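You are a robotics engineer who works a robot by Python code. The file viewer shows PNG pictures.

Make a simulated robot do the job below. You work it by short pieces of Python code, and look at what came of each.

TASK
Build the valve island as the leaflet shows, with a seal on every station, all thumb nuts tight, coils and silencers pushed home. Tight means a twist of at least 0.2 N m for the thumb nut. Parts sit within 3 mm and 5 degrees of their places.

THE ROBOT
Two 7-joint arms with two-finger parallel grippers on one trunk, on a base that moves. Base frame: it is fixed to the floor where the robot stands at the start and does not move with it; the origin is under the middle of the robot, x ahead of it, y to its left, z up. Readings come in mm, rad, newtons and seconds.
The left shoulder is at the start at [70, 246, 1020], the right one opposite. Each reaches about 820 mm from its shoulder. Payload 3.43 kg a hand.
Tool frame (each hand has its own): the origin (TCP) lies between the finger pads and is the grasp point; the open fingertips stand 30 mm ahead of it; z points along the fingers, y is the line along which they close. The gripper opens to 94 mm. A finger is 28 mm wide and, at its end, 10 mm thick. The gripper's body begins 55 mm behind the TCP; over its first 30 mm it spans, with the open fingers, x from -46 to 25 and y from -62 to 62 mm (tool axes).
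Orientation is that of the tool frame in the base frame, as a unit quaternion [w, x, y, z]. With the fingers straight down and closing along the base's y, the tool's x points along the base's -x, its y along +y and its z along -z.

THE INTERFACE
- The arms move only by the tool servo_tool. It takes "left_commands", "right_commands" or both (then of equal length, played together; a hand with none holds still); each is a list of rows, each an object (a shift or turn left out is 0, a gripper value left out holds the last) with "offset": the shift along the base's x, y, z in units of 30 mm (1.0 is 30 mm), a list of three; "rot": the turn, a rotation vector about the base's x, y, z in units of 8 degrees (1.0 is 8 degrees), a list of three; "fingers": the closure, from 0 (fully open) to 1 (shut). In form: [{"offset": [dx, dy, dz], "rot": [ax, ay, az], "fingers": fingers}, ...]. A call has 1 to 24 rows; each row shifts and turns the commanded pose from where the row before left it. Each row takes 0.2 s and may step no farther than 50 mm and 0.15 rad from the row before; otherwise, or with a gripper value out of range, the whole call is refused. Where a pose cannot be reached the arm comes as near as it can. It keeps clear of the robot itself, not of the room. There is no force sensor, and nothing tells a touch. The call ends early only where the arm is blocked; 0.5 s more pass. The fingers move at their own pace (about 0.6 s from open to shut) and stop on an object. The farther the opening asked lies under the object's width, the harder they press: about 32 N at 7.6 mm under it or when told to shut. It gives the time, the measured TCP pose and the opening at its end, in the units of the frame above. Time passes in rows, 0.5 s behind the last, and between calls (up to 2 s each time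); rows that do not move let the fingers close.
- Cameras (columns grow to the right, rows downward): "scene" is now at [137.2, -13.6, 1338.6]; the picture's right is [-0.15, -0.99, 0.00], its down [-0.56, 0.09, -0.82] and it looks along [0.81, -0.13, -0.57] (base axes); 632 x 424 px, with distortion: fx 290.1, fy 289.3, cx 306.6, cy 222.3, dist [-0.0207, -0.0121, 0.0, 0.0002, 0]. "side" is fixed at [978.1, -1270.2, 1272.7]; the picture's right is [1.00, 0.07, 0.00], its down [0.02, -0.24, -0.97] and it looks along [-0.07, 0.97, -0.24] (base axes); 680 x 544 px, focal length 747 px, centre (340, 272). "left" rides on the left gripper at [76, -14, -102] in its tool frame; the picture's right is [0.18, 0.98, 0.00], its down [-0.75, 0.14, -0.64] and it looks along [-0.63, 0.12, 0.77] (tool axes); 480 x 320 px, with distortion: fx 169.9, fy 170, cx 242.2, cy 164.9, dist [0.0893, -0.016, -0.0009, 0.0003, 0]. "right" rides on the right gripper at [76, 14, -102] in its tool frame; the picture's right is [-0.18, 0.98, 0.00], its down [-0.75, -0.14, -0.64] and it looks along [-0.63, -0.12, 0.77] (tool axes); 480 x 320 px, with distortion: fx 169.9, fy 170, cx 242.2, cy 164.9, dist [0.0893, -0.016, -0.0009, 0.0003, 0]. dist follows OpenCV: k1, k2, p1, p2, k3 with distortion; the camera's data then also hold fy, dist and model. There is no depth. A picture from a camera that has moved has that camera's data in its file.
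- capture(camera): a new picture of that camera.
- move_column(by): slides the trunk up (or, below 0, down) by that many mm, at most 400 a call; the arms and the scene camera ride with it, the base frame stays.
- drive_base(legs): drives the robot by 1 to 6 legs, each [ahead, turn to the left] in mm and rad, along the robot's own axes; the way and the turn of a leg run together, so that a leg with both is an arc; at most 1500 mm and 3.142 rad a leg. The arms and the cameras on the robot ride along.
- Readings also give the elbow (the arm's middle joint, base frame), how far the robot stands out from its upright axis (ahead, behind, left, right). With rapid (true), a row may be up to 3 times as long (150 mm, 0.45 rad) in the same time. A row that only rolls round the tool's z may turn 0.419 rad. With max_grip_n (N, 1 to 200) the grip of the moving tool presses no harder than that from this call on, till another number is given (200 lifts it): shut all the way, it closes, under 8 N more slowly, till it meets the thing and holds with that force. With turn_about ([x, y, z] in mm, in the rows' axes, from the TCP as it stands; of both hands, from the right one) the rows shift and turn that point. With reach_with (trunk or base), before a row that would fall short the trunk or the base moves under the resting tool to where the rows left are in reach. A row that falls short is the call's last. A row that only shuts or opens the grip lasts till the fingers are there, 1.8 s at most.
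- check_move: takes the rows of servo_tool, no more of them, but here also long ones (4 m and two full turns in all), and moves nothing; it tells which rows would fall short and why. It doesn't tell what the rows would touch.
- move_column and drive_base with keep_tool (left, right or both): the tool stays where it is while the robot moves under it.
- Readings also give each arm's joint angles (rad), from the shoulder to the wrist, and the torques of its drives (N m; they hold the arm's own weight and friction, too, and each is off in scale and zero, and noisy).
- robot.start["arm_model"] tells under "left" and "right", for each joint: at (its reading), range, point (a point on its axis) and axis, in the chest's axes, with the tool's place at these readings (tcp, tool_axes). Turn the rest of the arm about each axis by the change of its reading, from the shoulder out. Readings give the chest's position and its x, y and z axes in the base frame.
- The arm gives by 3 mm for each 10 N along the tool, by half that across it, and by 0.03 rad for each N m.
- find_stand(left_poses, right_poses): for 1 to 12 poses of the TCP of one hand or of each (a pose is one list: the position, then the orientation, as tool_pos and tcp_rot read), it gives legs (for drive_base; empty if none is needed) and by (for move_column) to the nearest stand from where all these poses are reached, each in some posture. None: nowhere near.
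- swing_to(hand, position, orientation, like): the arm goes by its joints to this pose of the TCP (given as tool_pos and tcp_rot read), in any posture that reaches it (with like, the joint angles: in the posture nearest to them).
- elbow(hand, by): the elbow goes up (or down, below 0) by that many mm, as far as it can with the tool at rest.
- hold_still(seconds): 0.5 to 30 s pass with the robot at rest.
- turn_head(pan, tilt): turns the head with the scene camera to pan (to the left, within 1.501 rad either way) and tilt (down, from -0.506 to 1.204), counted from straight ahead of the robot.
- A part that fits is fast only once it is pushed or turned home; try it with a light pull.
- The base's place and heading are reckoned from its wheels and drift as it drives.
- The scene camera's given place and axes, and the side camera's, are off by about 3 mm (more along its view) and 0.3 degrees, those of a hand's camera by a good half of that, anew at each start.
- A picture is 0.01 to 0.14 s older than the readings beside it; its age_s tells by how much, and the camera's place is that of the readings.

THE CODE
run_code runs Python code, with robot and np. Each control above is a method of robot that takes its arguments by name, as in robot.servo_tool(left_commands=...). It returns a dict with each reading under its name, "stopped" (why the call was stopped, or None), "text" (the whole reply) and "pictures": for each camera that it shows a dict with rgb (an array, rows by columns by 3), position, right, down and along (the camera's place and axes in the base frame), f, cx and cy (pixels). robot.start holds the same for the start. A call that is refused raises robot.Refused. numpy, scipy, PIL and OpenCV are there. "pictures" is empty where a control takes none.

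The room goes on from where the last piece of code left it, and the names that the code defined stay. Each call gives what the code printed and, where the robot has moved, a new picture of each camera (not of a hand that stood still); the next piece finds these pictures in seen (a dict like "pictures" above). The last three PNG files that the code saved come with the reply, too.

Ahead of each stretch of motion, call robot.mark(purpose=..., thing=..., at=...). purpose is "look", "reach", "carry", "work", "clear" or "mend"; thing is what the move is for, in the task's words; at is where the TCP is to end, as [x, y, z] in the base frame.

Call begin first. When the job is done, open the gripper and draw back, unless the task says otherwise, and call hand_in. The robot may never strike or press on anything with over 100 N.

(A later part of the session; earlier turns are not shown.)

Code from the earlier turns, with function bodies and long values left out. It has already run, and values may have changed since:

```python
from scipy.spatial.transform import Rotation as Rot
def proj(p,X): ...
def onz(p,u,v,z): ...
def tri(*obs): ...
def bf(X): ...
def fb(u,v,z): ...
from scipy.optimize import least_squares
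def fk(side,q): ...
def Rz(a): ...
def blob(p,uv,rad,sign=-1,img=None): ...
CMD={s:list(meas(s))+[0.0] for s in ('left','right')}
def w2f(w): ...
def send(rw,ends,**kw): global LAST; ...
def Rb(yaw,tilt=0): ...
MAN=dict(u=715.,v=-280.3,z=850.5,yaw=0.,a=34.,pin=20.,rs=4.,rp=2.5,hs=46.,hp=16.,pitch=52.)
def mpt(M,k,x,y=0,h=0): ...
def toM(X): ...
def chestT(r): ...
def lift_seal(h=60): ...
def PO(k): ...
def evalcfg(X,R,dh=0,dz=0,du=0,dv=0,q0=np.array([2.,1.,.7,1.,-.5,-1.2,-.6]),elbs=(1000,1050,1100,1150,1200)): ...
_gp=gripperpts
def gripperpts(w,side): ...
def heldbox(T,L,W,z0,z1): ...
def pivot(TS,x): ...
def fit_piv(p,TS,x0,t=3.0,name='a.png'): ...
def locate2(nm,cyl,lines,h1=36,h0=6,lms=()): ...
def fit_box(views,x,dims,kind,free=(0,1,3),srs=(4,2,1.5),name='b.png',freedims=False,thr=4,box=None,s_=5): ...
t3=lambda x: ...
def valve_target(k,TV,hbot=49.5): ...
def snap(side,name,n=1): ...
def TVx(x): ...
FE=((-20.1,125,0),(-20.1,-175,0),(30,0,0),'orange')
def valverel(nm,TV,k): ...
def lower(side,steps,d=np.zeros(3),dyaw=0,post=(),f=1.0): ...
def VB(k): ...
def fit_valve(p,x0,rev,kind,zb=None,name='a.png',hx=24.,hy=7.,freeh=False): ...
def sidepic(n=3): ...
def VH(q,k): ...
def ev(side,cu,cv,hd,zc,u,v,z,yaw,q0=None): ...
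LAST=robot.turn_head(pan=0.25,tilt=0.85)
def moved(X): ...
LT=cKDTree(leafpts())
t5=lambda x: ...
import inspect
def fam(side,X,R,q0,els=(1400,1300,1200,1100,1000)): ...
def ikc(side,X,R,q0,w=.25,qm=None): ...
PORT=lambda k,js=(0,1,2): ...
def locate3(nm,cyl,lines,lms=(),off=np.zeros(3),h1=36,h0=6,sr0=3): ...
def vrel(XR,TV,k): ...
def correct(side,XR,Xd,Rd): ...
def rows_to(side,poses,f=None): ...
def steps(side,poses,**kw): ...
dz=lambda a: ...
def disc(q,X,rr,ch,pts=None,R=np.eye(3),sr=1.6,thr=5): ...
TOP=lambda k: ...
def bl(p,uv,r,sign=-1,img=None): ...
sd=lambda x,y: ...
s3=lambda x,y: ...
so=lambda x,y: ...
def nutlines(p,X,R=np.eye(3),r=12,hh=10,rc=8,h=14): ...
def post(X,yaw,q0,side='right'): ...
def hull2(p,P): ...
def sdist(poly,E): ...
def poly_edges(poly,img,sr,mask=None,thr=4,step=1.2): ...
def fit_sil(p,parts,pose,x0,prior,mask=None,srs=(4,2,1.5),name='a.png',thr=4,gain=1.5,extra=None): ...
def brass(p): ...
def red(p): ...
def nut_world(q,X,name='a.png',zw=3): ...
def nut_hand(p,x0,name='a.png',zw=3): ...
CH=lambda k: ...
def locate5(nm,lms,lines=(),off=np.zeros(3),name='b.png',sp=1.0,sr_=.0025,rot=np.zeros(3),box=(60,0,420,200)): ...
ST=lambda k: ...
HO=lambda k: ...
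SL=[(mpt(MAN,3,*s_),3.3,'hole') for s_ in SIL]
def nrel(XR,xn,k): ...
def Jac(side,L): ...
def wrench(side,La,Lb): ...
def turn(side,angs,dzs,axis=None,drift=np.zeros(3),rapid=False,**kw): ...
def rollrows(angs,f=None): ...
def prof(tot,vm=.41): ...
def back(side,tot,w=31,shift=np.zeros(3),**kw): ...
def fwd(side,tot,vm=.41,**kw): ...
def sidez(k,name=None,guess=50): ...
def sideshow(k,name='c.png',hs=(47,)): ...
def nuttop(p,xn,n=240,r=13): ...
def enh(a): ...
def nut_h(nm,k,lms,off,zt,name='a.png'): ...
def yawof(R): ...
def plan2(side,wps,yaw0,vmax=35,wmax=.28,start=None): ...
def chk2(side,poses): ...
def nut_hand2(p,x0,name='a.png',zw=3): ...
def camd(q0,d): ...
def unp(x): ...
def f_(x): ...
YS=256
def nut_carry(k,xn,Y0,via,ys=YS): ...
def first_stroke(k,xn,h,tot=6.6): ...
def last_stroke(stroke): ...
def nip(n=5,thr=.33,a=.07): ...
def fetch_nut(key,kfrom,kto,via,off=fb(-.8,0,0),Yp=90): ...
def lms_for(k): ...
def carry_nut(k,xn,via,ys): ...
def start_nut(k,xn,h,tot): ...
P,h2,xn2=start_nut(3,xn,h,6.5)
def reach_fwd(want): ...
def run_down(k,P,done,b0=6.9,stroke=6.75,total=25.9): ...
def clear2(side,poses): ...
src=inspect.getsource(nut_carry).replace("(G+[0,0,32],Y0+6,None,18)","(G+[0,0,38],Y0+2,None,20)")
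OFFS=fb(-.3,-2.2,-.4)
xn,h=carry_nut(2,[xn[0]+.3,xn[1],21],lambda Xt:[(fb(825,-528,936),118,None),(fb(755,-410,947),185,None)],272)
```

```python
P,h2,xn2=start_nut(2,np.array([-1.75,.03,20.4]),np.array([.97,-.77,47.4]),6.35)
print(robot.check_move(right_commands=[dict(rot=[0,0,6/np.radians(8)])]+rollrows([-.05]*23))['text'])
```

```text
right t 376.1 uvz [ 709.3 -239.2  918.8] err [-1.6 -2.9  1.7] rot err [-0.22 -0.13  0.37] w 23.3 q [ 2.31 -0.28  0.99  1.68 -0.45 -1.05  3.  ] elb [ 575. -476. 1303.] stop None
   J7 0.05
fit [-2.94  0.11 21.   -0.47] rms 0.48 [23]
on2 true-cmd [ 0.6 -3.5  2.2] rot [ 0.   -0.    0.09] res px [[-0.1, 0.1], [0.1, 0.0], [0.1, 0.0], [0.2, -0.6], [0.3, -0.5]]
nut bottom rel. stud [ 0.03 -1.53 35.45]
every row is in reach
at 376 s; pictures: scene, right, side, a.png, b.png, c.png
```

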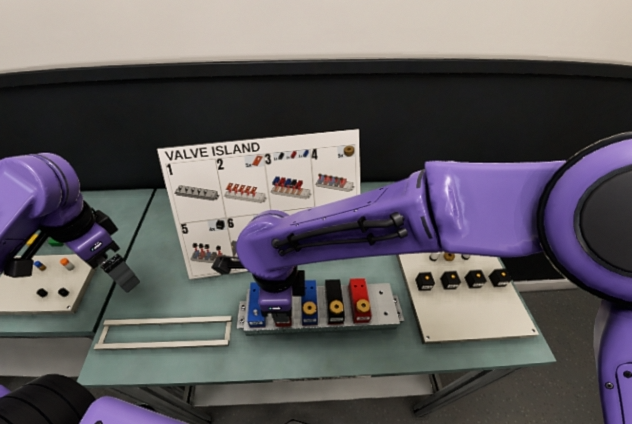

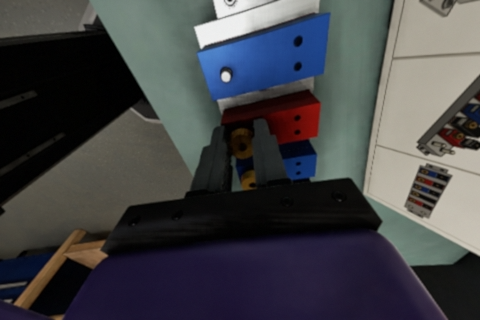

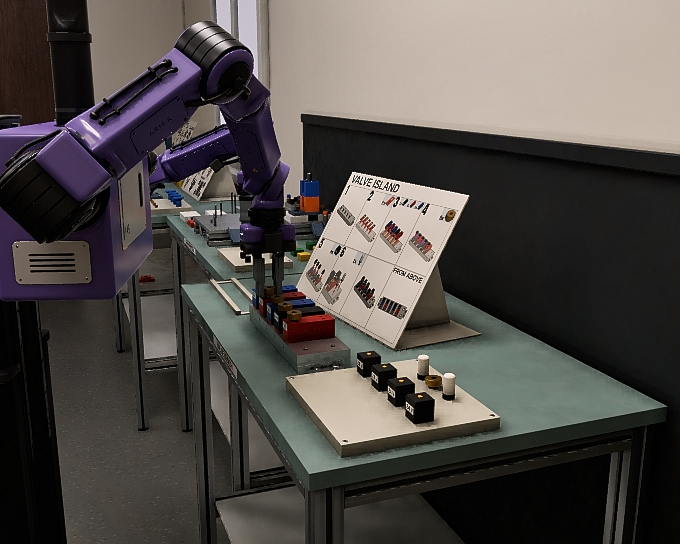

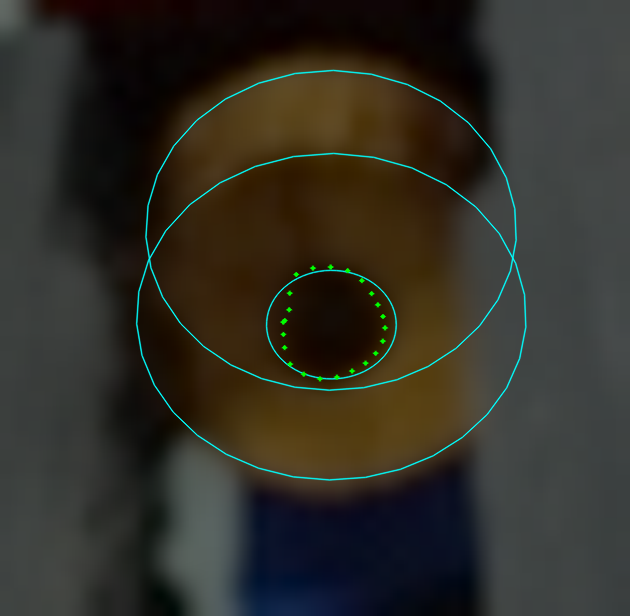

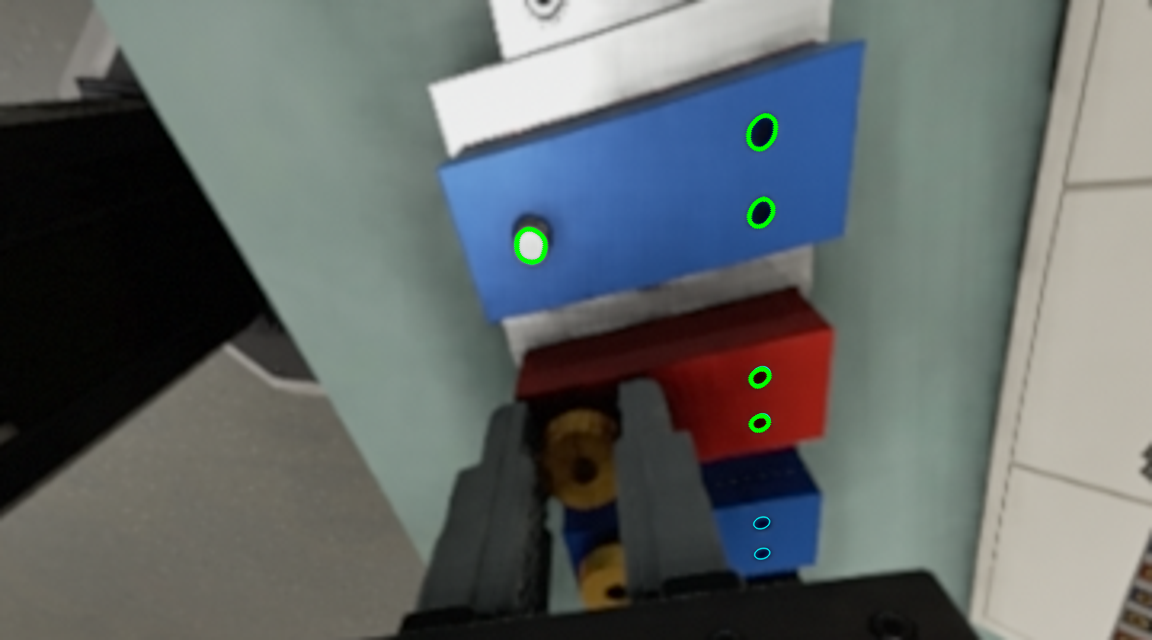

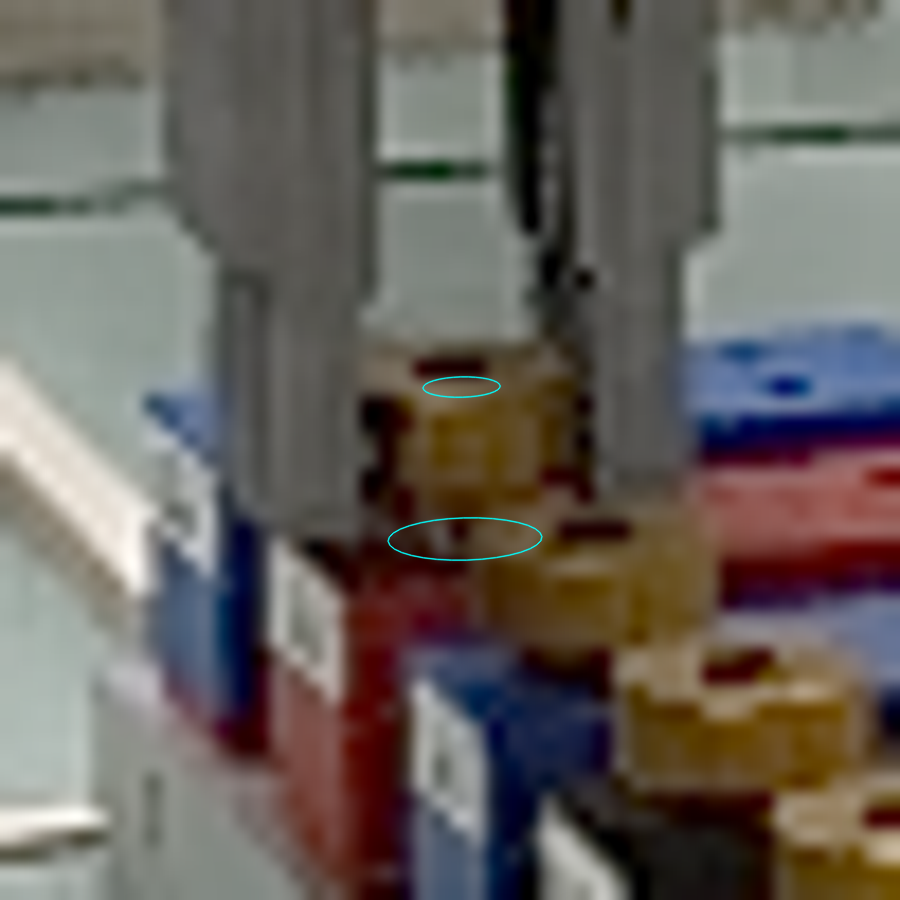

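```python
def nip(n=5,thr=.28,a=.07):
    t=0
    for i in range(n):
        X,R,f=CMD['right'];r=send({'right':rollrows([a,a])},{'right':[X,Rz(-2*a)@R,f]});t=r['right_joint torques'][6];print('   nip J7',t,'w',r['right_grip_width'])
        if t>thr: break
    return t
exec(inspect.getsource(run_down).replace('t_<.33','t_<.28'))
t_=run_down(2,P+fb(-.3,.2,0),6.35,b0=6.85,stroke=6.75,total=26.1)
snap('right','end2',4)
nut_h('end2',2,lms_for(2),fb(0,-3,-1),47.4)
sideshow(2)
```

```text
right t 381.4 uvz [ 710.9 -238.1  917.7] err [ 0.3 -0.3 -0.7] rot err [ 0.    0.   -0.12] w 23.5 q [ 1.1  -0.07  1.85  1.69 -1.08 -2.45 -2.98] elb [ 602. -544. 1009.] stop None
right t 385.6 uvz [ 711.7 -238.3  916.1] err [ 1.1 -0.5 -2.3] rot err [-0.04  0.16 -0.11] w 23.5 q [ 2.29 -0.26  1.    1.68 -0.47 -1.05  2.92] elb [ 577. -482. 1298.] stop None
   J7 torque 0.04 w 23.5
right t 390.8 uvz [ 711.3 -238.7  916.6] err [ 0.7 -0.9 -1.8] rot err [-0.33  0.1  -0.01] w 23.4 q [ 1.11 -0.07  1.85  1.68 -1.07 -2.45 -2.98] elb [ 606. -542. 1011.] stop None
right t 395.0 uvz [ 711.1 -238.7  916.7] err [ 0.5 -0.9 -1.7] rot err [-0.02  0.41 -0.27] w 23.4 q [ 2.29 -0.27  1.    1.68 -0.47 -1.05  2.92] elb [ 577. -480. 1298.] stop None
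   J7 torque 0.04 w 23.4
right t 400.2 uvz [ 710.6 -238.6  918.2] err [ 0.  -0.8 -0.2] rot err [-0.01  0.36  0.1 ] w 23.5 q [ 1.1  -0.07  1.86  1.68 -1.07 -2.47 -2.98] elb [ 603. -539. 1006.] stop None
right t 405.4 uvz [ 710.6 -238.3  917.5] err [ 0.  -0.4 -0.9] rot err [-0.11  0.03  0.12] w 23.4 q [ 2.17 -0.2   1.07  1.68 -0.62 -1.15  2.55] elb [ 593. -503. 1277.] stop None
   FINAL J7 torque 0.12 21
turns 4.153944014698468 room 0.5999999999999996
right t 406.3 uvz [ 710.8 -238.1  917.4] err [ 0.2 -0.3 -1. ] rot err [0.   0.   0.67] w 23.4 q [ 2.21 -0.22  1.04  1.68 -0.58 -1.12  2.64] elb [ 588. -496. 1283.] stop None
   nip J7 0.3 w 23.4
end2 true-cmd [-0.3 -2.1 -2. ] rot [0.04 0.02 0.12] res px [[-0.1, 0.2], [0.2, -0.4], [0.2, -0.4], [0.2, -1.0]]
fit [ 0.39 -0.46  0.79 -0.01] rms 0.43 [26, 23]
end2 nut top 47.79
at 406 s; pictures: scene, right, side, a.png, c.png
```

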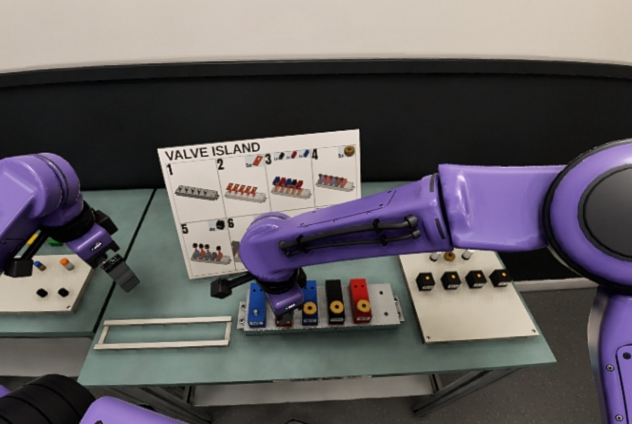

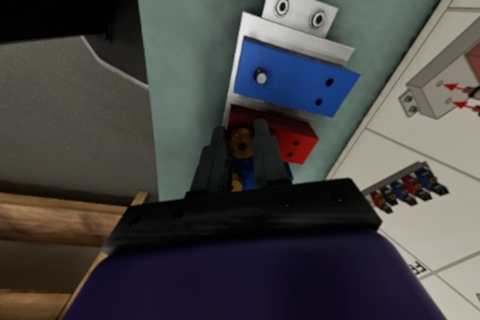

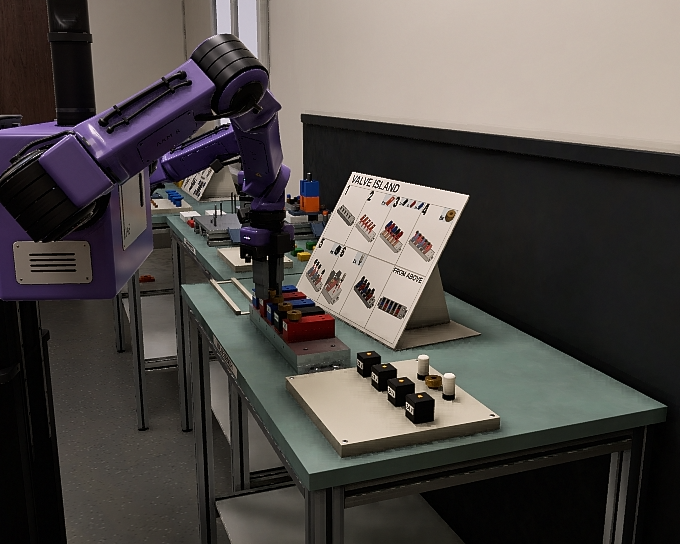

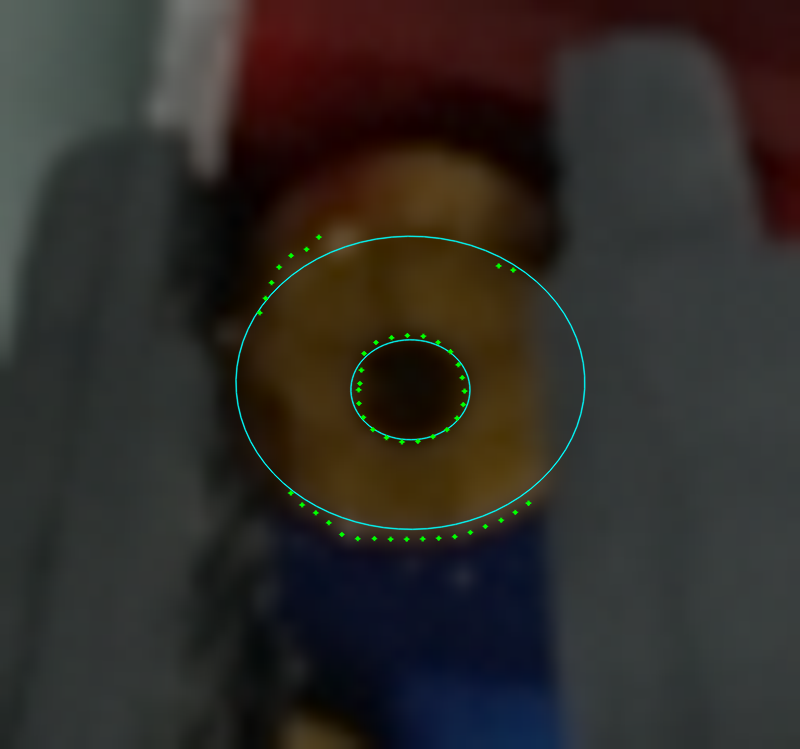

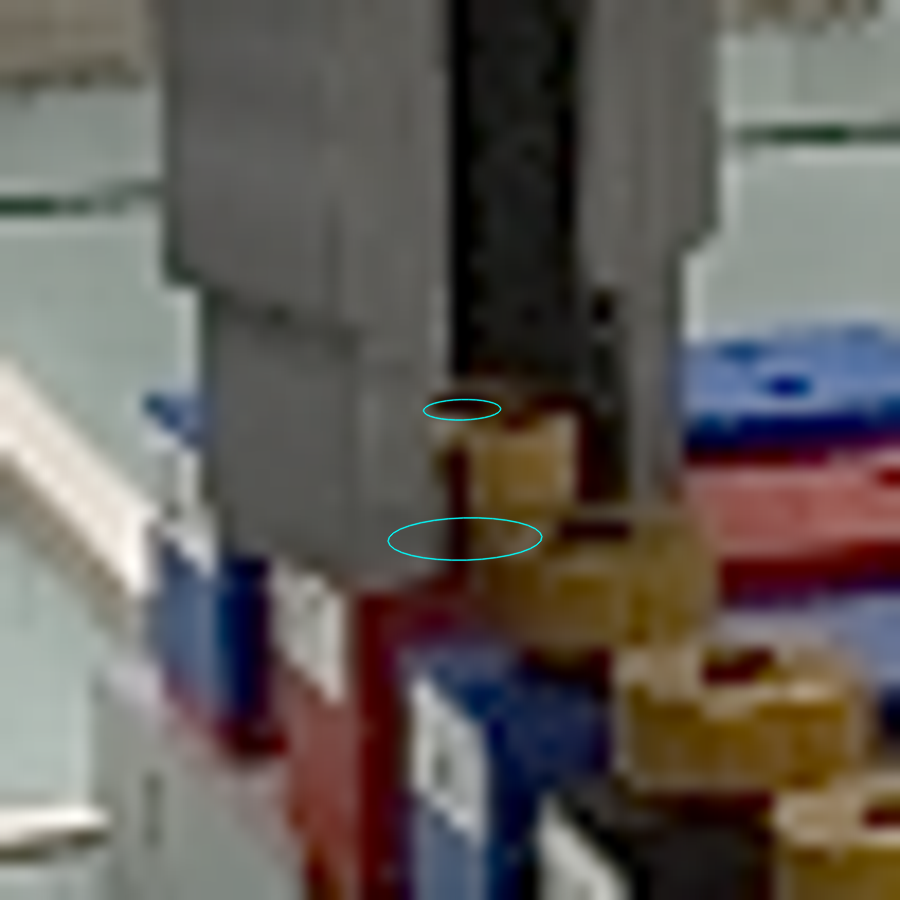

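```python
t_=nip(2,thr=.3,a=.08)
if t_>.27:
    xn=fetch_nut('n5',2,1,lambda G,Y:[(fb(760,-450,948),Y+(90-Y)*.52,w2f(36)),(G+fb(-10,12,930),80,None)],off=fb(-.4,-1.4,0),zv=906)
```

```text
right t 407.1 uvz [ 711.  -238.1  917.4] err [ 0.4 -0.3 -1. ] rot err [0.05 0.1  0.43] w 23.5 q [ 2.24 -0.24  1.03  1.68 -0.54 -1.09  2.77] elb [ 581. -490. 1289.] stop None
   nip J7 0.32 w 23.5
19 max step 46.9 max turn 0.25 every row is in reach
leaflet clearance 139.0
right t 408.6 uvz [ 710.8 -238.6  917.5] err [ 0.2 -0.8 -0.9] rot err [ 0.    0.   -0.29] w 34.1 q [ 2.24 -0.24  1.03  1.68 -0.53 -1.09  2.78] elb [ 583. -488. 1290.] stop None
right t 412.7 uvz [ 851.8 -635.7  868.4] err [-0.3 -1.4 -1.9] rot err [ 0.19 -0.12  0.13] w 35.2 q [ 1.6   0.65  1.35  1.33 -1.01 -1.64 -0.7 ] elb [ 534. -729. 1124.] stop None
fit [-0.78  0.2  21.   -0.4 ] rms 0.06 [23]
right t 413.6 uvz [ 851.9 -635.7  868.6] err [-0.2 -1.4 -1.7] rot err [ 0.19 -0.12  0.13] w 23.8 q [ 1.6   0.65  1.35  1.33 -1.01 -1.64 -0.7 ] elb [ 536. -728. 1120.] stop None
fit [-1.02 -0.18 21.   -0.26] rms 0.09 [23]
at 414 s; pictures: scene, right, side, a.png
```

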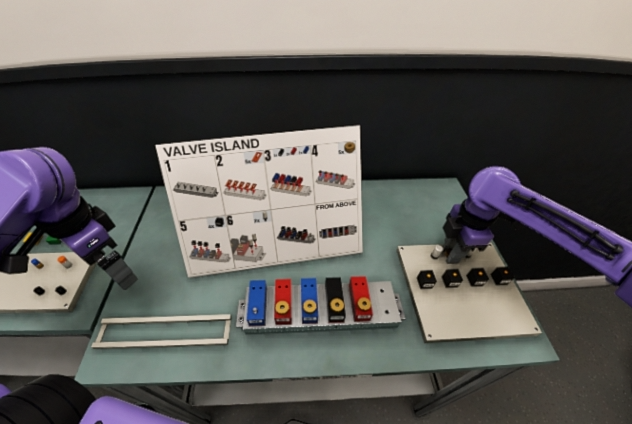

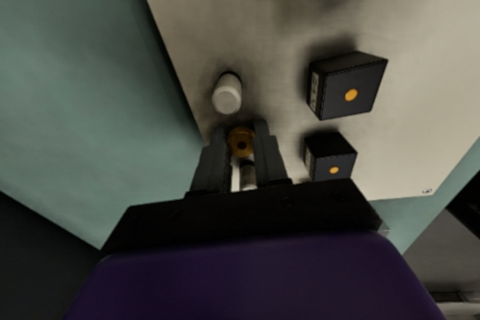

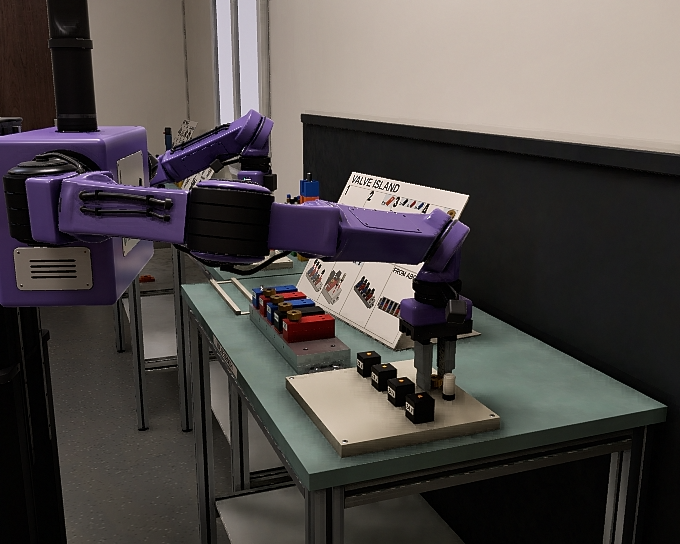

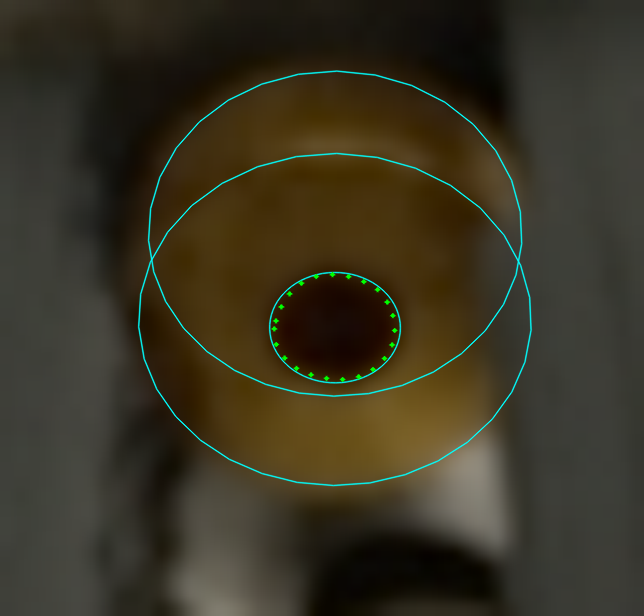

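```python
qa,_=locate5('end2',lms_for(2),off=fb(0,-3,-1),sp=2,name=None);qb,_=locate5('hov2',lms_for(2),off=fb(0,-3,0),sp=1.5,name=None)
ql,_,_p=locate4('l14',[],[FE],[TOP(2),TOP(3),TOP(4)],off=fb(0.2,-1.4,0))
a1=bl(qa,(283,6.5),3.5);a2=bl(qa,(318,19),3.5);l1_=bl(ql,(275.3,97.3),2.2);print(a1,a2,l1_)
X1,e=tri((qa,*a1),(ql,*l1_));print(toM(X1)-toM(mpt(MAN,1,0)),e);X2=onz(qa,*a2,X1[2]);print(toM(X2)-toM(mpt(MAN,1,0)))
SCR=[(X1,2.0,'hole',.7),(X2,2.0,'hole',.7)]
HC={}
for k in (1,2):
    for y in (7,-7):
        o=[]
        for q_ in (qa,qb):
            X=mpt(MAN,k,50,y,33);o.append(toM(onz(q_,*blob(q_,proj(q_,X)[0],6,-1,q_['rgb'].max(2).astype(float))[0],X[2]))-toM(mpt(MAN,k,0)))
        print(k,y,np.round(o,2).tolist())
```

```text
end2 true-cmd [-0.3 -2.1 -2. ] rot [0.04 0.02 0.12] res px [[-0.1, 0.2], [0.2, -0.4], [0.2, -0.4], [0.2, -1.0]]
hov2 true-cmd [ 0.6 -3.1  0.1] rot [ 0.02 -0.01  0.07] res px [[-0.1, 0.1], [0.1, -0.0], [0.0, 0.0], [0.2, -0.4], [0.3, -0.4]]
l14 true-cmd [ 0.4 -1.6 -1.3] rot [ 0.12 -0.   -0.52] rms 0.43 3
[282.179   6.343] [318.749  19.211] [274.093  97.842]
[ 11.006  38.398 -25.461] [0.3, 0.3]
[ 43.688  38.316 -25.461]
1 7 [[49.98, 6.75, 33.0], [49.99, 6.98, 33.0]]
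1 -7 [[49.96, -7.4, 33.0], [50.02, -7.03, 33.0]]
2 7 [[49.8, 5.99, 33.0], [49.37, 6.7, 33.0]]
2 -7 [[49.72, -7.85, 33.0], [49.42, -7.32, 33.0]]
at 414 s; pictures: none, as the robot has not moved
```

```python
def lms_for(k):
    return [ST(j) for j in range(1,k)]+sum([HO(j) for j in (1,2,3,5)],[])+SL+(SCR if k==1 else [])
src=inspect.getsource(nut_carry).replace("(G+[0,0,38],Y0+2,None,20)","(G+[0,0,47],Y0+1,None,24)");exec(src)
OFFS=fb(.3,-2.6,-.2)
xn=np.array([-.4,-.1,20])
xn,h=carry_nut(1,xn,lambda Xt:[(fb(822,-590,938),116,None),(fb(750,-400,948),190,None)],282)
```

```text
Traceback (most recent call last):
  File "code162", line 3, in <module>
    src=inspect.getsource(nut_carry).replace("(G+[0,0,38],Y0+2,None,20)","(G+[0,0,47],Y0+1,None,24)");exec(src)
        ~~~~~~~~~~~~~~~~~^^^^^^^^^^^
OSError: could not get source code
at 414 s; pictures: none, as the robot has not moved
```

```python
def nut_carry(k,xn,Y0,via,ys=YS):
    Rt=Rb(ys);Xt=mpt(MAN,k,0,0,46.5)-Rt@np.array([xn[0],xn[1],xn[2]+14])-OFFS;G=CMD['right'][0]
    return plan2('right',[(G+[0,0,47],Y0+1,None,24)]+via(Xt)+[(Xt+fb(0,-8,14),ys-6,None),(Xt,ys,None,12)],Y0,vmax=38),Xt
OFFS=fb(.3,-2.6,-.2)
xn=np.array([-.4,-.1,20])
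xn,h=carry_nut(1,xn,lambda Xt:[(fb(822,-590,938),116,None),(fb(750,-400,948),190,None)],282)
```

```text
17 max step 47.0 max turn 0.33 every row is in reach
leaflet clearance 121.0
right t 417.4 uvz [ 711.  -188.   927.4] err [-0.1 -1.9 -2.1] rot err [-0.31  0.15  0.15] w 23.8 q [ 1.37 -0.21  1.7   1.52 -1.02 -2.16 -2.77] elb [ 627. -508. 1070.] stop None
fit [-1.17 -0.19 21.    0.1 ] rms 0.15 [23]
hov1 true-cmd [ 0.7 -1.9 -1.4] rot [ 0.05 -0.06 -0.04] res px [[-0.6, 0.1], [-0.4, -0.1], [0.2, -0.1], [0.1, 0.1]]
nut bottom rel. stud [ 0.51 -0.08 44.27]
right hand would fall short: row 15, 16, 17, 18, 19, 20, 21, 22, 23, 24 (row 15: the arm would meet the robot's body; short by 0.0 mm and 0.052 rad; another posture of the arm reaches the last pose; with reach_with the robot looks for a place from which the rows are in reach)
at 417 s; pictures: scene, right, side, a.png, b.png, c.png
```

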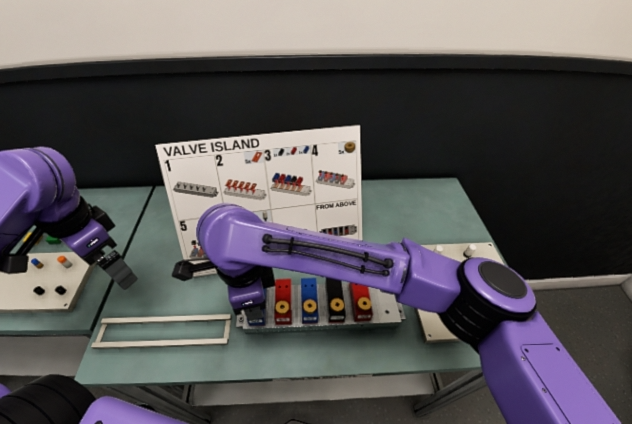

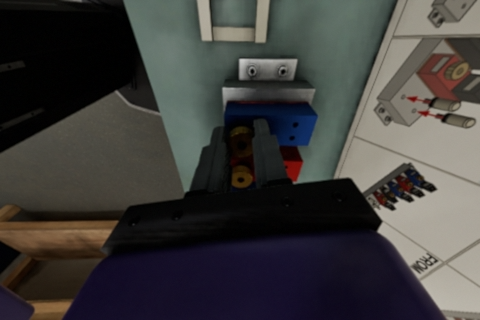

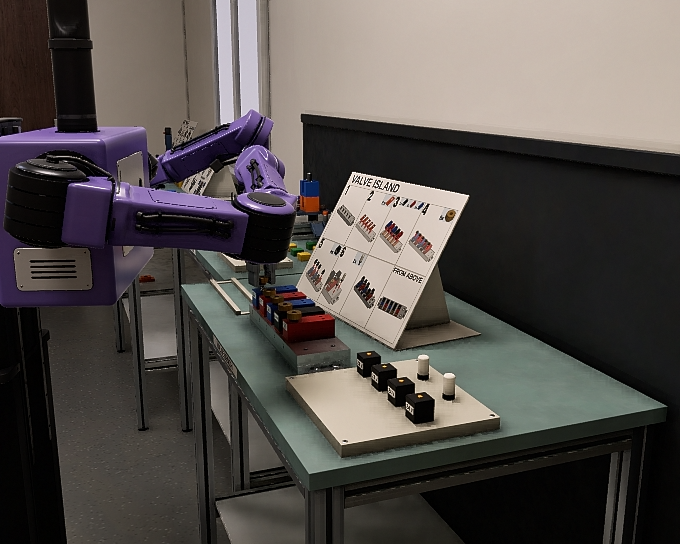

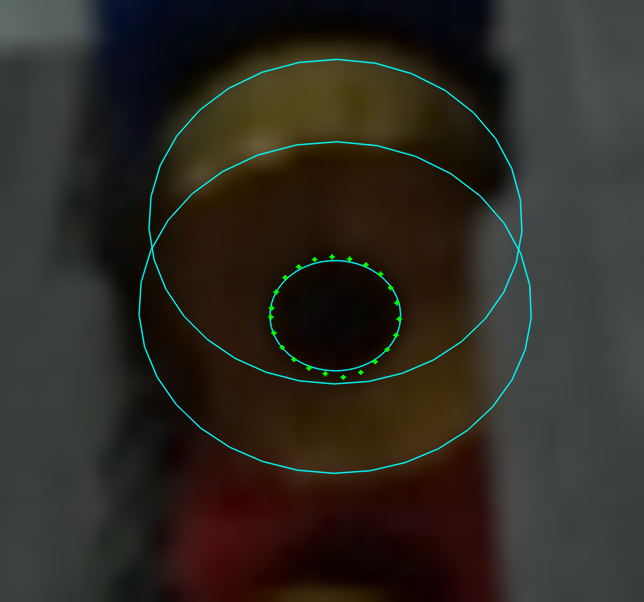

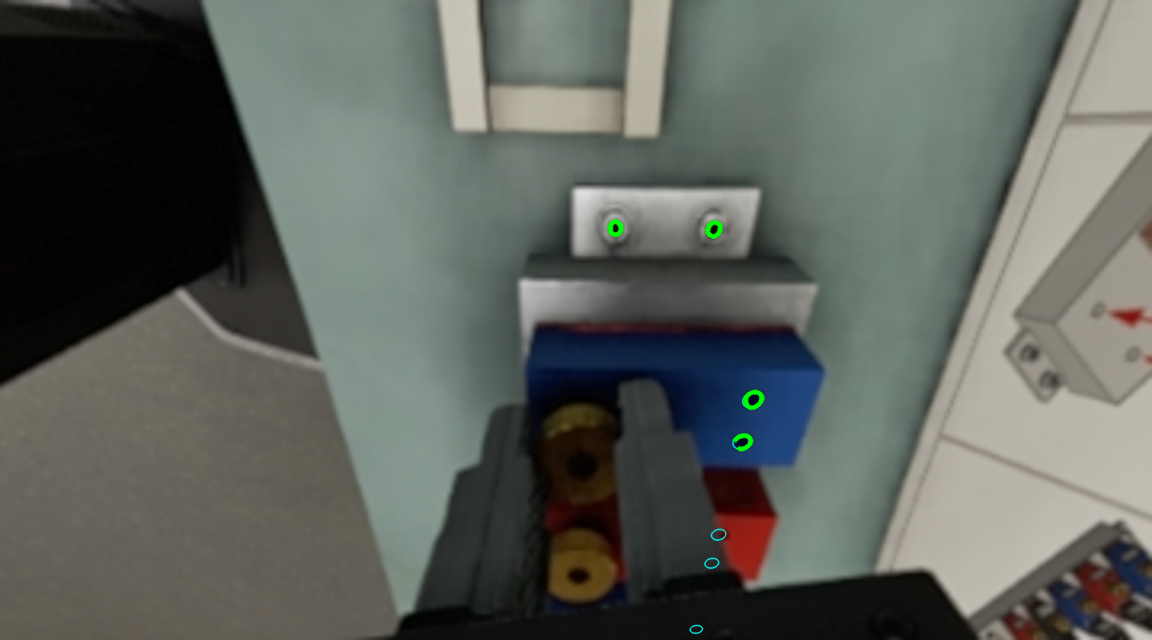

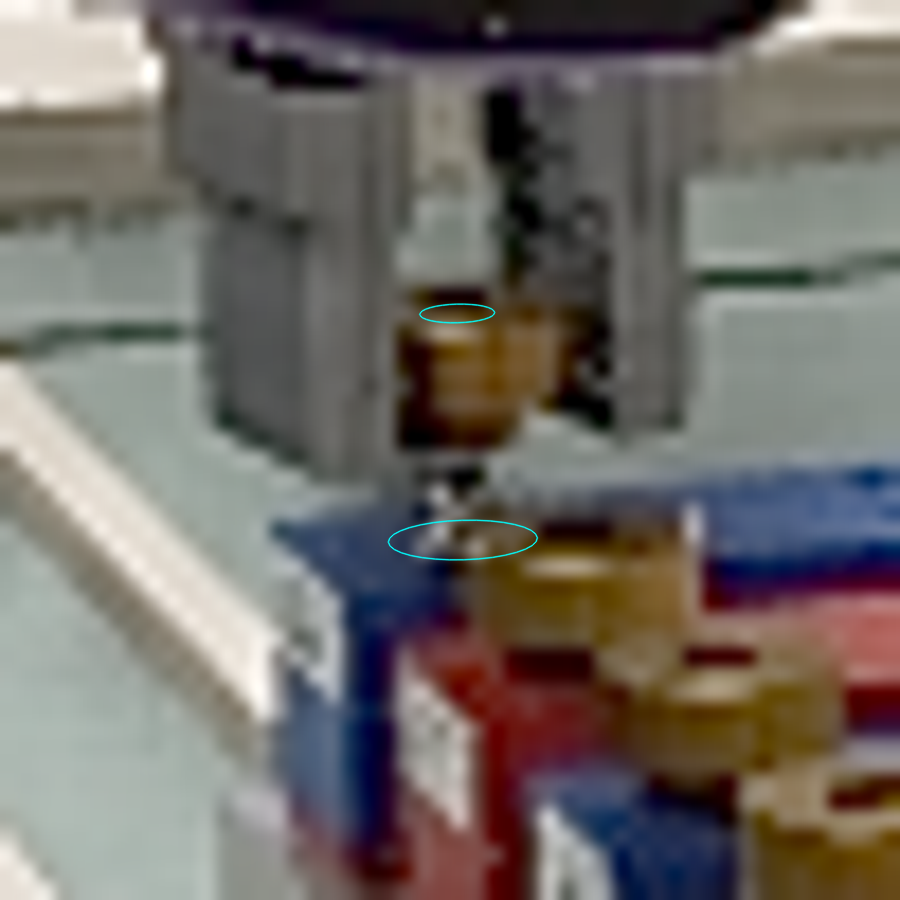

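```python
q_,XR=locate5('hov1',lms_for(1)+[(mpt(MAN,2,0,0,47.5),3.7,'hole')],off=OFFS,sp=1.5,name=None)
xn=np.array([-.67,-.1,20.2]);h=nrel(XR,xn,1)
P,h2,xn2=start_nut(1,xn,h+[0,0,-.8],6.25)
print(robot.check_move(right_commands=[dict(rot=[0,0,6/np.radians(8)])]+rollrows([-.05]*23))['text'])
```

```text
hov1 true-cmd [ 0.6 -1.9 -1.7] rot [ 0.05 -0.09 -0.09] res px [[-0.4, 0.2], [-0.2, -0.1], [0.3, -0.0], [0.2, 0.1], [-0.1, -0.1]]
nut bottom rel. stud [ 0.38  0.42 44.78]
right t 422.8 uvz [ 711.  -188.   919.2] err [ 0.3 -1.4 -0.1] rot err [-0.2  -0.16 -0.01] w 23.7 q [ 2.15 -0.33  1.14  1.52 -0.56 -1.26  2.93] elb [ 597. -463. 1254.] stop None
   J7 0.05
fit [-1.24 -0.17 21.   -0.07] rms 0.14 [23]
on1 true-cmd [ 1.1 -2.   1. ] rot [ 0.05 -0.1  -0.06] res px [[-0.8, 0.1], [-0.7, -0.0], [0.4, -0.1], [0.2, 0.0]]
nut bottom rel. stud [ 0.58 -0.65 36.54]
right hand would fall short: row 19, 20, 21, 22, 23, 24 (row 19: joint 6, 7 at its end (1 is at the shoulder); short by 0.0 mm and 0.07 rad; another posture of the arm reaches the last pose; with reach_with the robot looks for a place from which the rows are in reach)
at 423 s; pictures: scene, right, side, a.png, b.png, c.png
```

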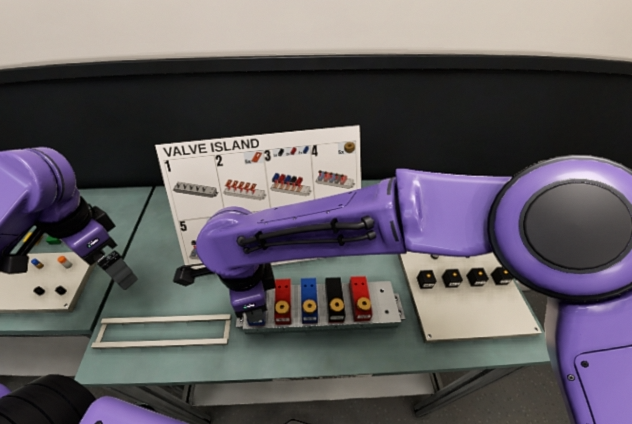

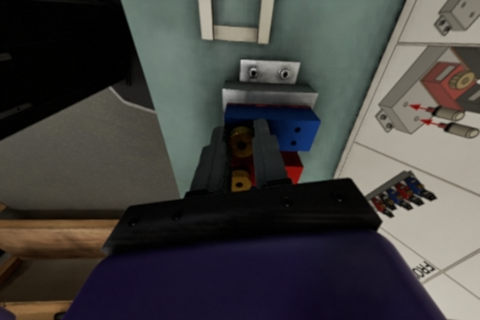

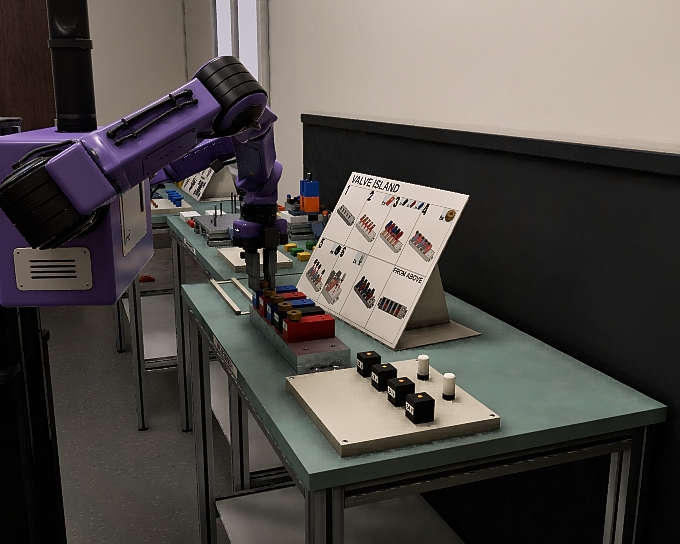

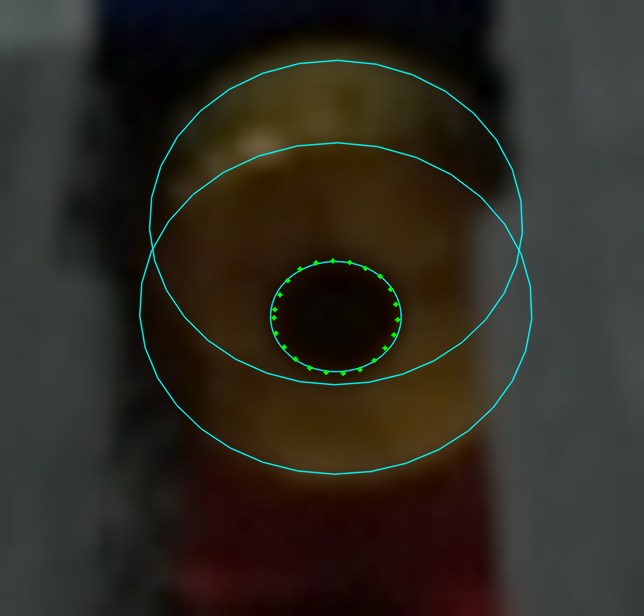

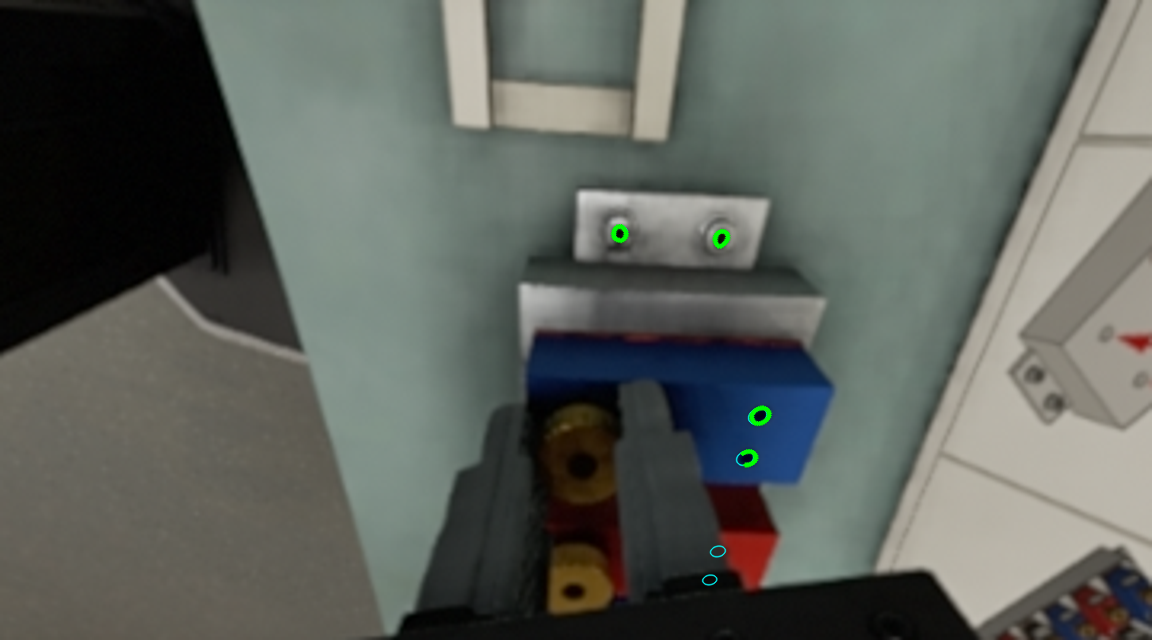

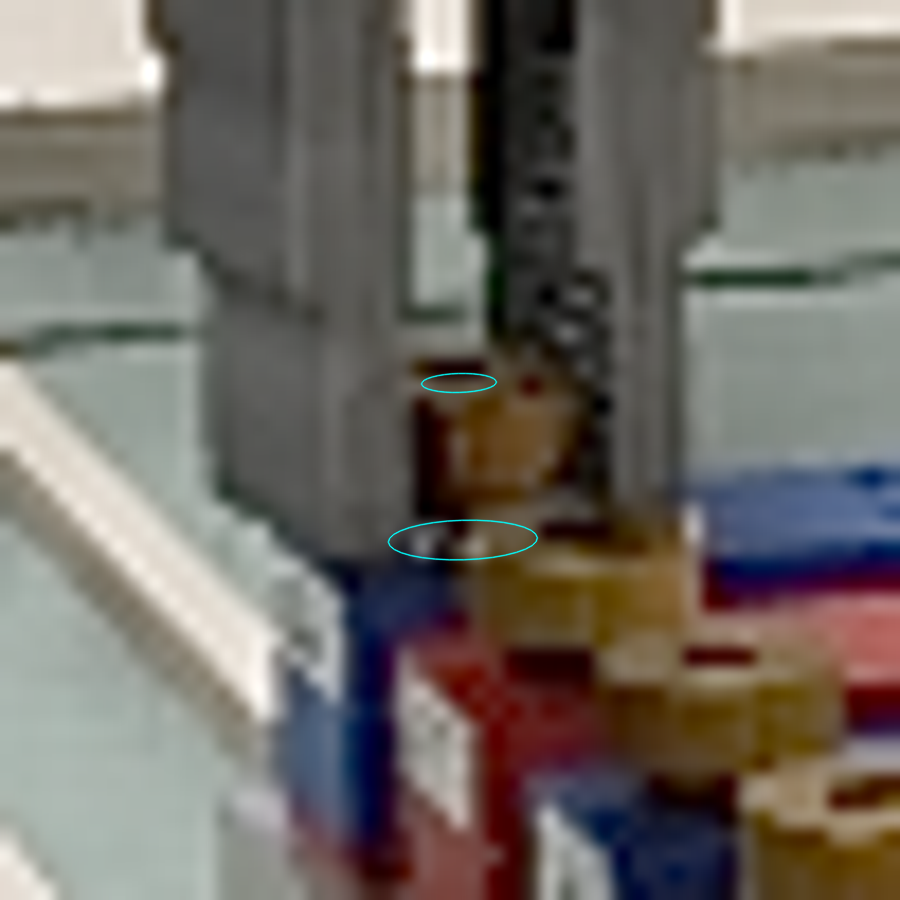

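```python
C,Rc_=chestT(LAST);Y=yawof(CMD['right'][1]);print(Y)
for b in (6.4,6.5,6.6,6.7,6.8):
    q=np.array([1.1,-.25,1.85,1.52,-1.08,-2.45,-2.97]);Xl=Rc_.T@(CMD['right'][0]-C);Rl=Rc_.T@Rb(Y+np.degrees(b))
    def f_(z):
        p_,Rr,pts,_=fk('right',np.r_[z,-2.99]);return np.r_[p_-Xl,200*Rot.from_matrix(Rr@Rl.T).as_rotvec()]
    s=least_squares(f_,q[:6]);print(b,s.x.round(2),np.linalg.norm(s.fun).round(1),bf(fk('right',np.r_[s.x,-2.99])[2][3]@Rc_.T+C))
```

```text
-76.09862195676456
6.4 [ 1.45 -0.19  1.62  1.52 -1.03 -2.01] 0.0 [ 631. -512. 1091.]
6.5 [ 1.28 -0.21  1.74  1.52 -1.08 -2.23] 0.0 [ 622. -505. 1048.]
6.6 [ 1.13 -0.25  1.85  1.52 -1.1  -2.45] 0.0 [ 610. -492. 1012.]
6.7 [ 1.01 -0.28  1.93  1.52 -1.09 -2.65] 0.0 [ 597. -478.  987.]
6.8 [ 0.93 -0.31  1.98  1.52 -1.04 -2.82] 0.0 [ 586. -467.  973.]
at 423 s; pictures: none, as the robot has not moved
```

```python
t_=run_down(1,P+fb(-.3,.2,0),6.25,b0=6.7,stroke=6.7,total=26.05)
snap('right','end1',4)
nut_h('end1',1,lms_for(1),fb(.5,-2,-1),47.4)
sideshow(1)
```

```text
right t 427.9 uvz [ 710.4 -187.6  917.1] err [-0.1 -0.6 -1.3] rot err [-0.22  0.05 -0.  ] w 23.6 q [ 1.03 -0.28  1.92  1.52 -1.09 -2.62 -3.01] elb [ 599. -481.  989.] stop None
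right t 432.3 uvz [ 709.8 -186.3  916.6] err [-0.7  0.7 -1.8] rot err [ 0.05  0.1  -0.37] w 23.6 q [ 2.14 -0.33  1.13  1.53 -0.57 -1.24  2.94] elb [ 596. -468. 1256.] stop None
   J7 torque 0.09 w 23.6
right t 437.5 uvz [ 709.7 -186.6  917. ] err [-0.8  0.4 -1.4] rot err [-0.25 -0.06 -0.03] w 23.6 q [ 1.02 -0.28  1.92  1.52 -1.1  -2.62 -3.01] elb [ 599. -482.  990.] stop None
right t 441.7 uvz [ 709.8 -186.6  916.6] err [-0.7  0.5 -1.8] rot err [ 0.1  -0.05 -0.11] w 23.6 q [ 2.16 -0.34  1.12  1.53 -0.55 -1.22  2.91] elb [ 593. -464. 1258.] stop None
   J7 torque 0.15 w 23.6
right t 446.9 uvz [ 711.3 -187.6  916.5] err [ 0.8 -0.6 -1.9] rot err [-0.11  0.03 -0.14] w 23.6 q [ 1.02 -0.27  1.91  1.52 -1.1  -2.61 -3.02] elb [ 596. -482.  988.] stop None
right t 451.6 uvz [ 711.1 -187.5  916.1] err [ 0.7 -0.5 -2.3] rot err [ 0.11 -0.03  0.27] w 23.5 q [ 2.15 -0.33  1.13  1.53 -0.56 -1.23  2.62] elb [ 595. -466. 1257.] stop None
   FINAL J7 torque 0.27 21
turns 4.145986267543874 room 0.3999999999999977
right t 452.4 uvz [ 711.  -187.4  916. ] err [ 0.5 -0.4 -2.4] rot err [-0.04 -0.11  0.17] w 23.6 q [ 2.15 -0.33  1.13  1.53 -0.56 -1.23  2.76] elb [ 592. -463. 1257.] stop None
   nip J7 0.3 w 23.6
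end1 true-cmd [ 1.9 -2.  -4. ] rot [ 0.   -0.03  0.  ] res px [[-0.5, -0.7], [0.1, 0.1], [0.1, 0.0]]
fit [-1.2   1.04  0.81  0.07] rms 0.33 [31, 23]
end1 nut top 46.2
at 452 s; pictures: scene, right, side, a.png, c.png
```

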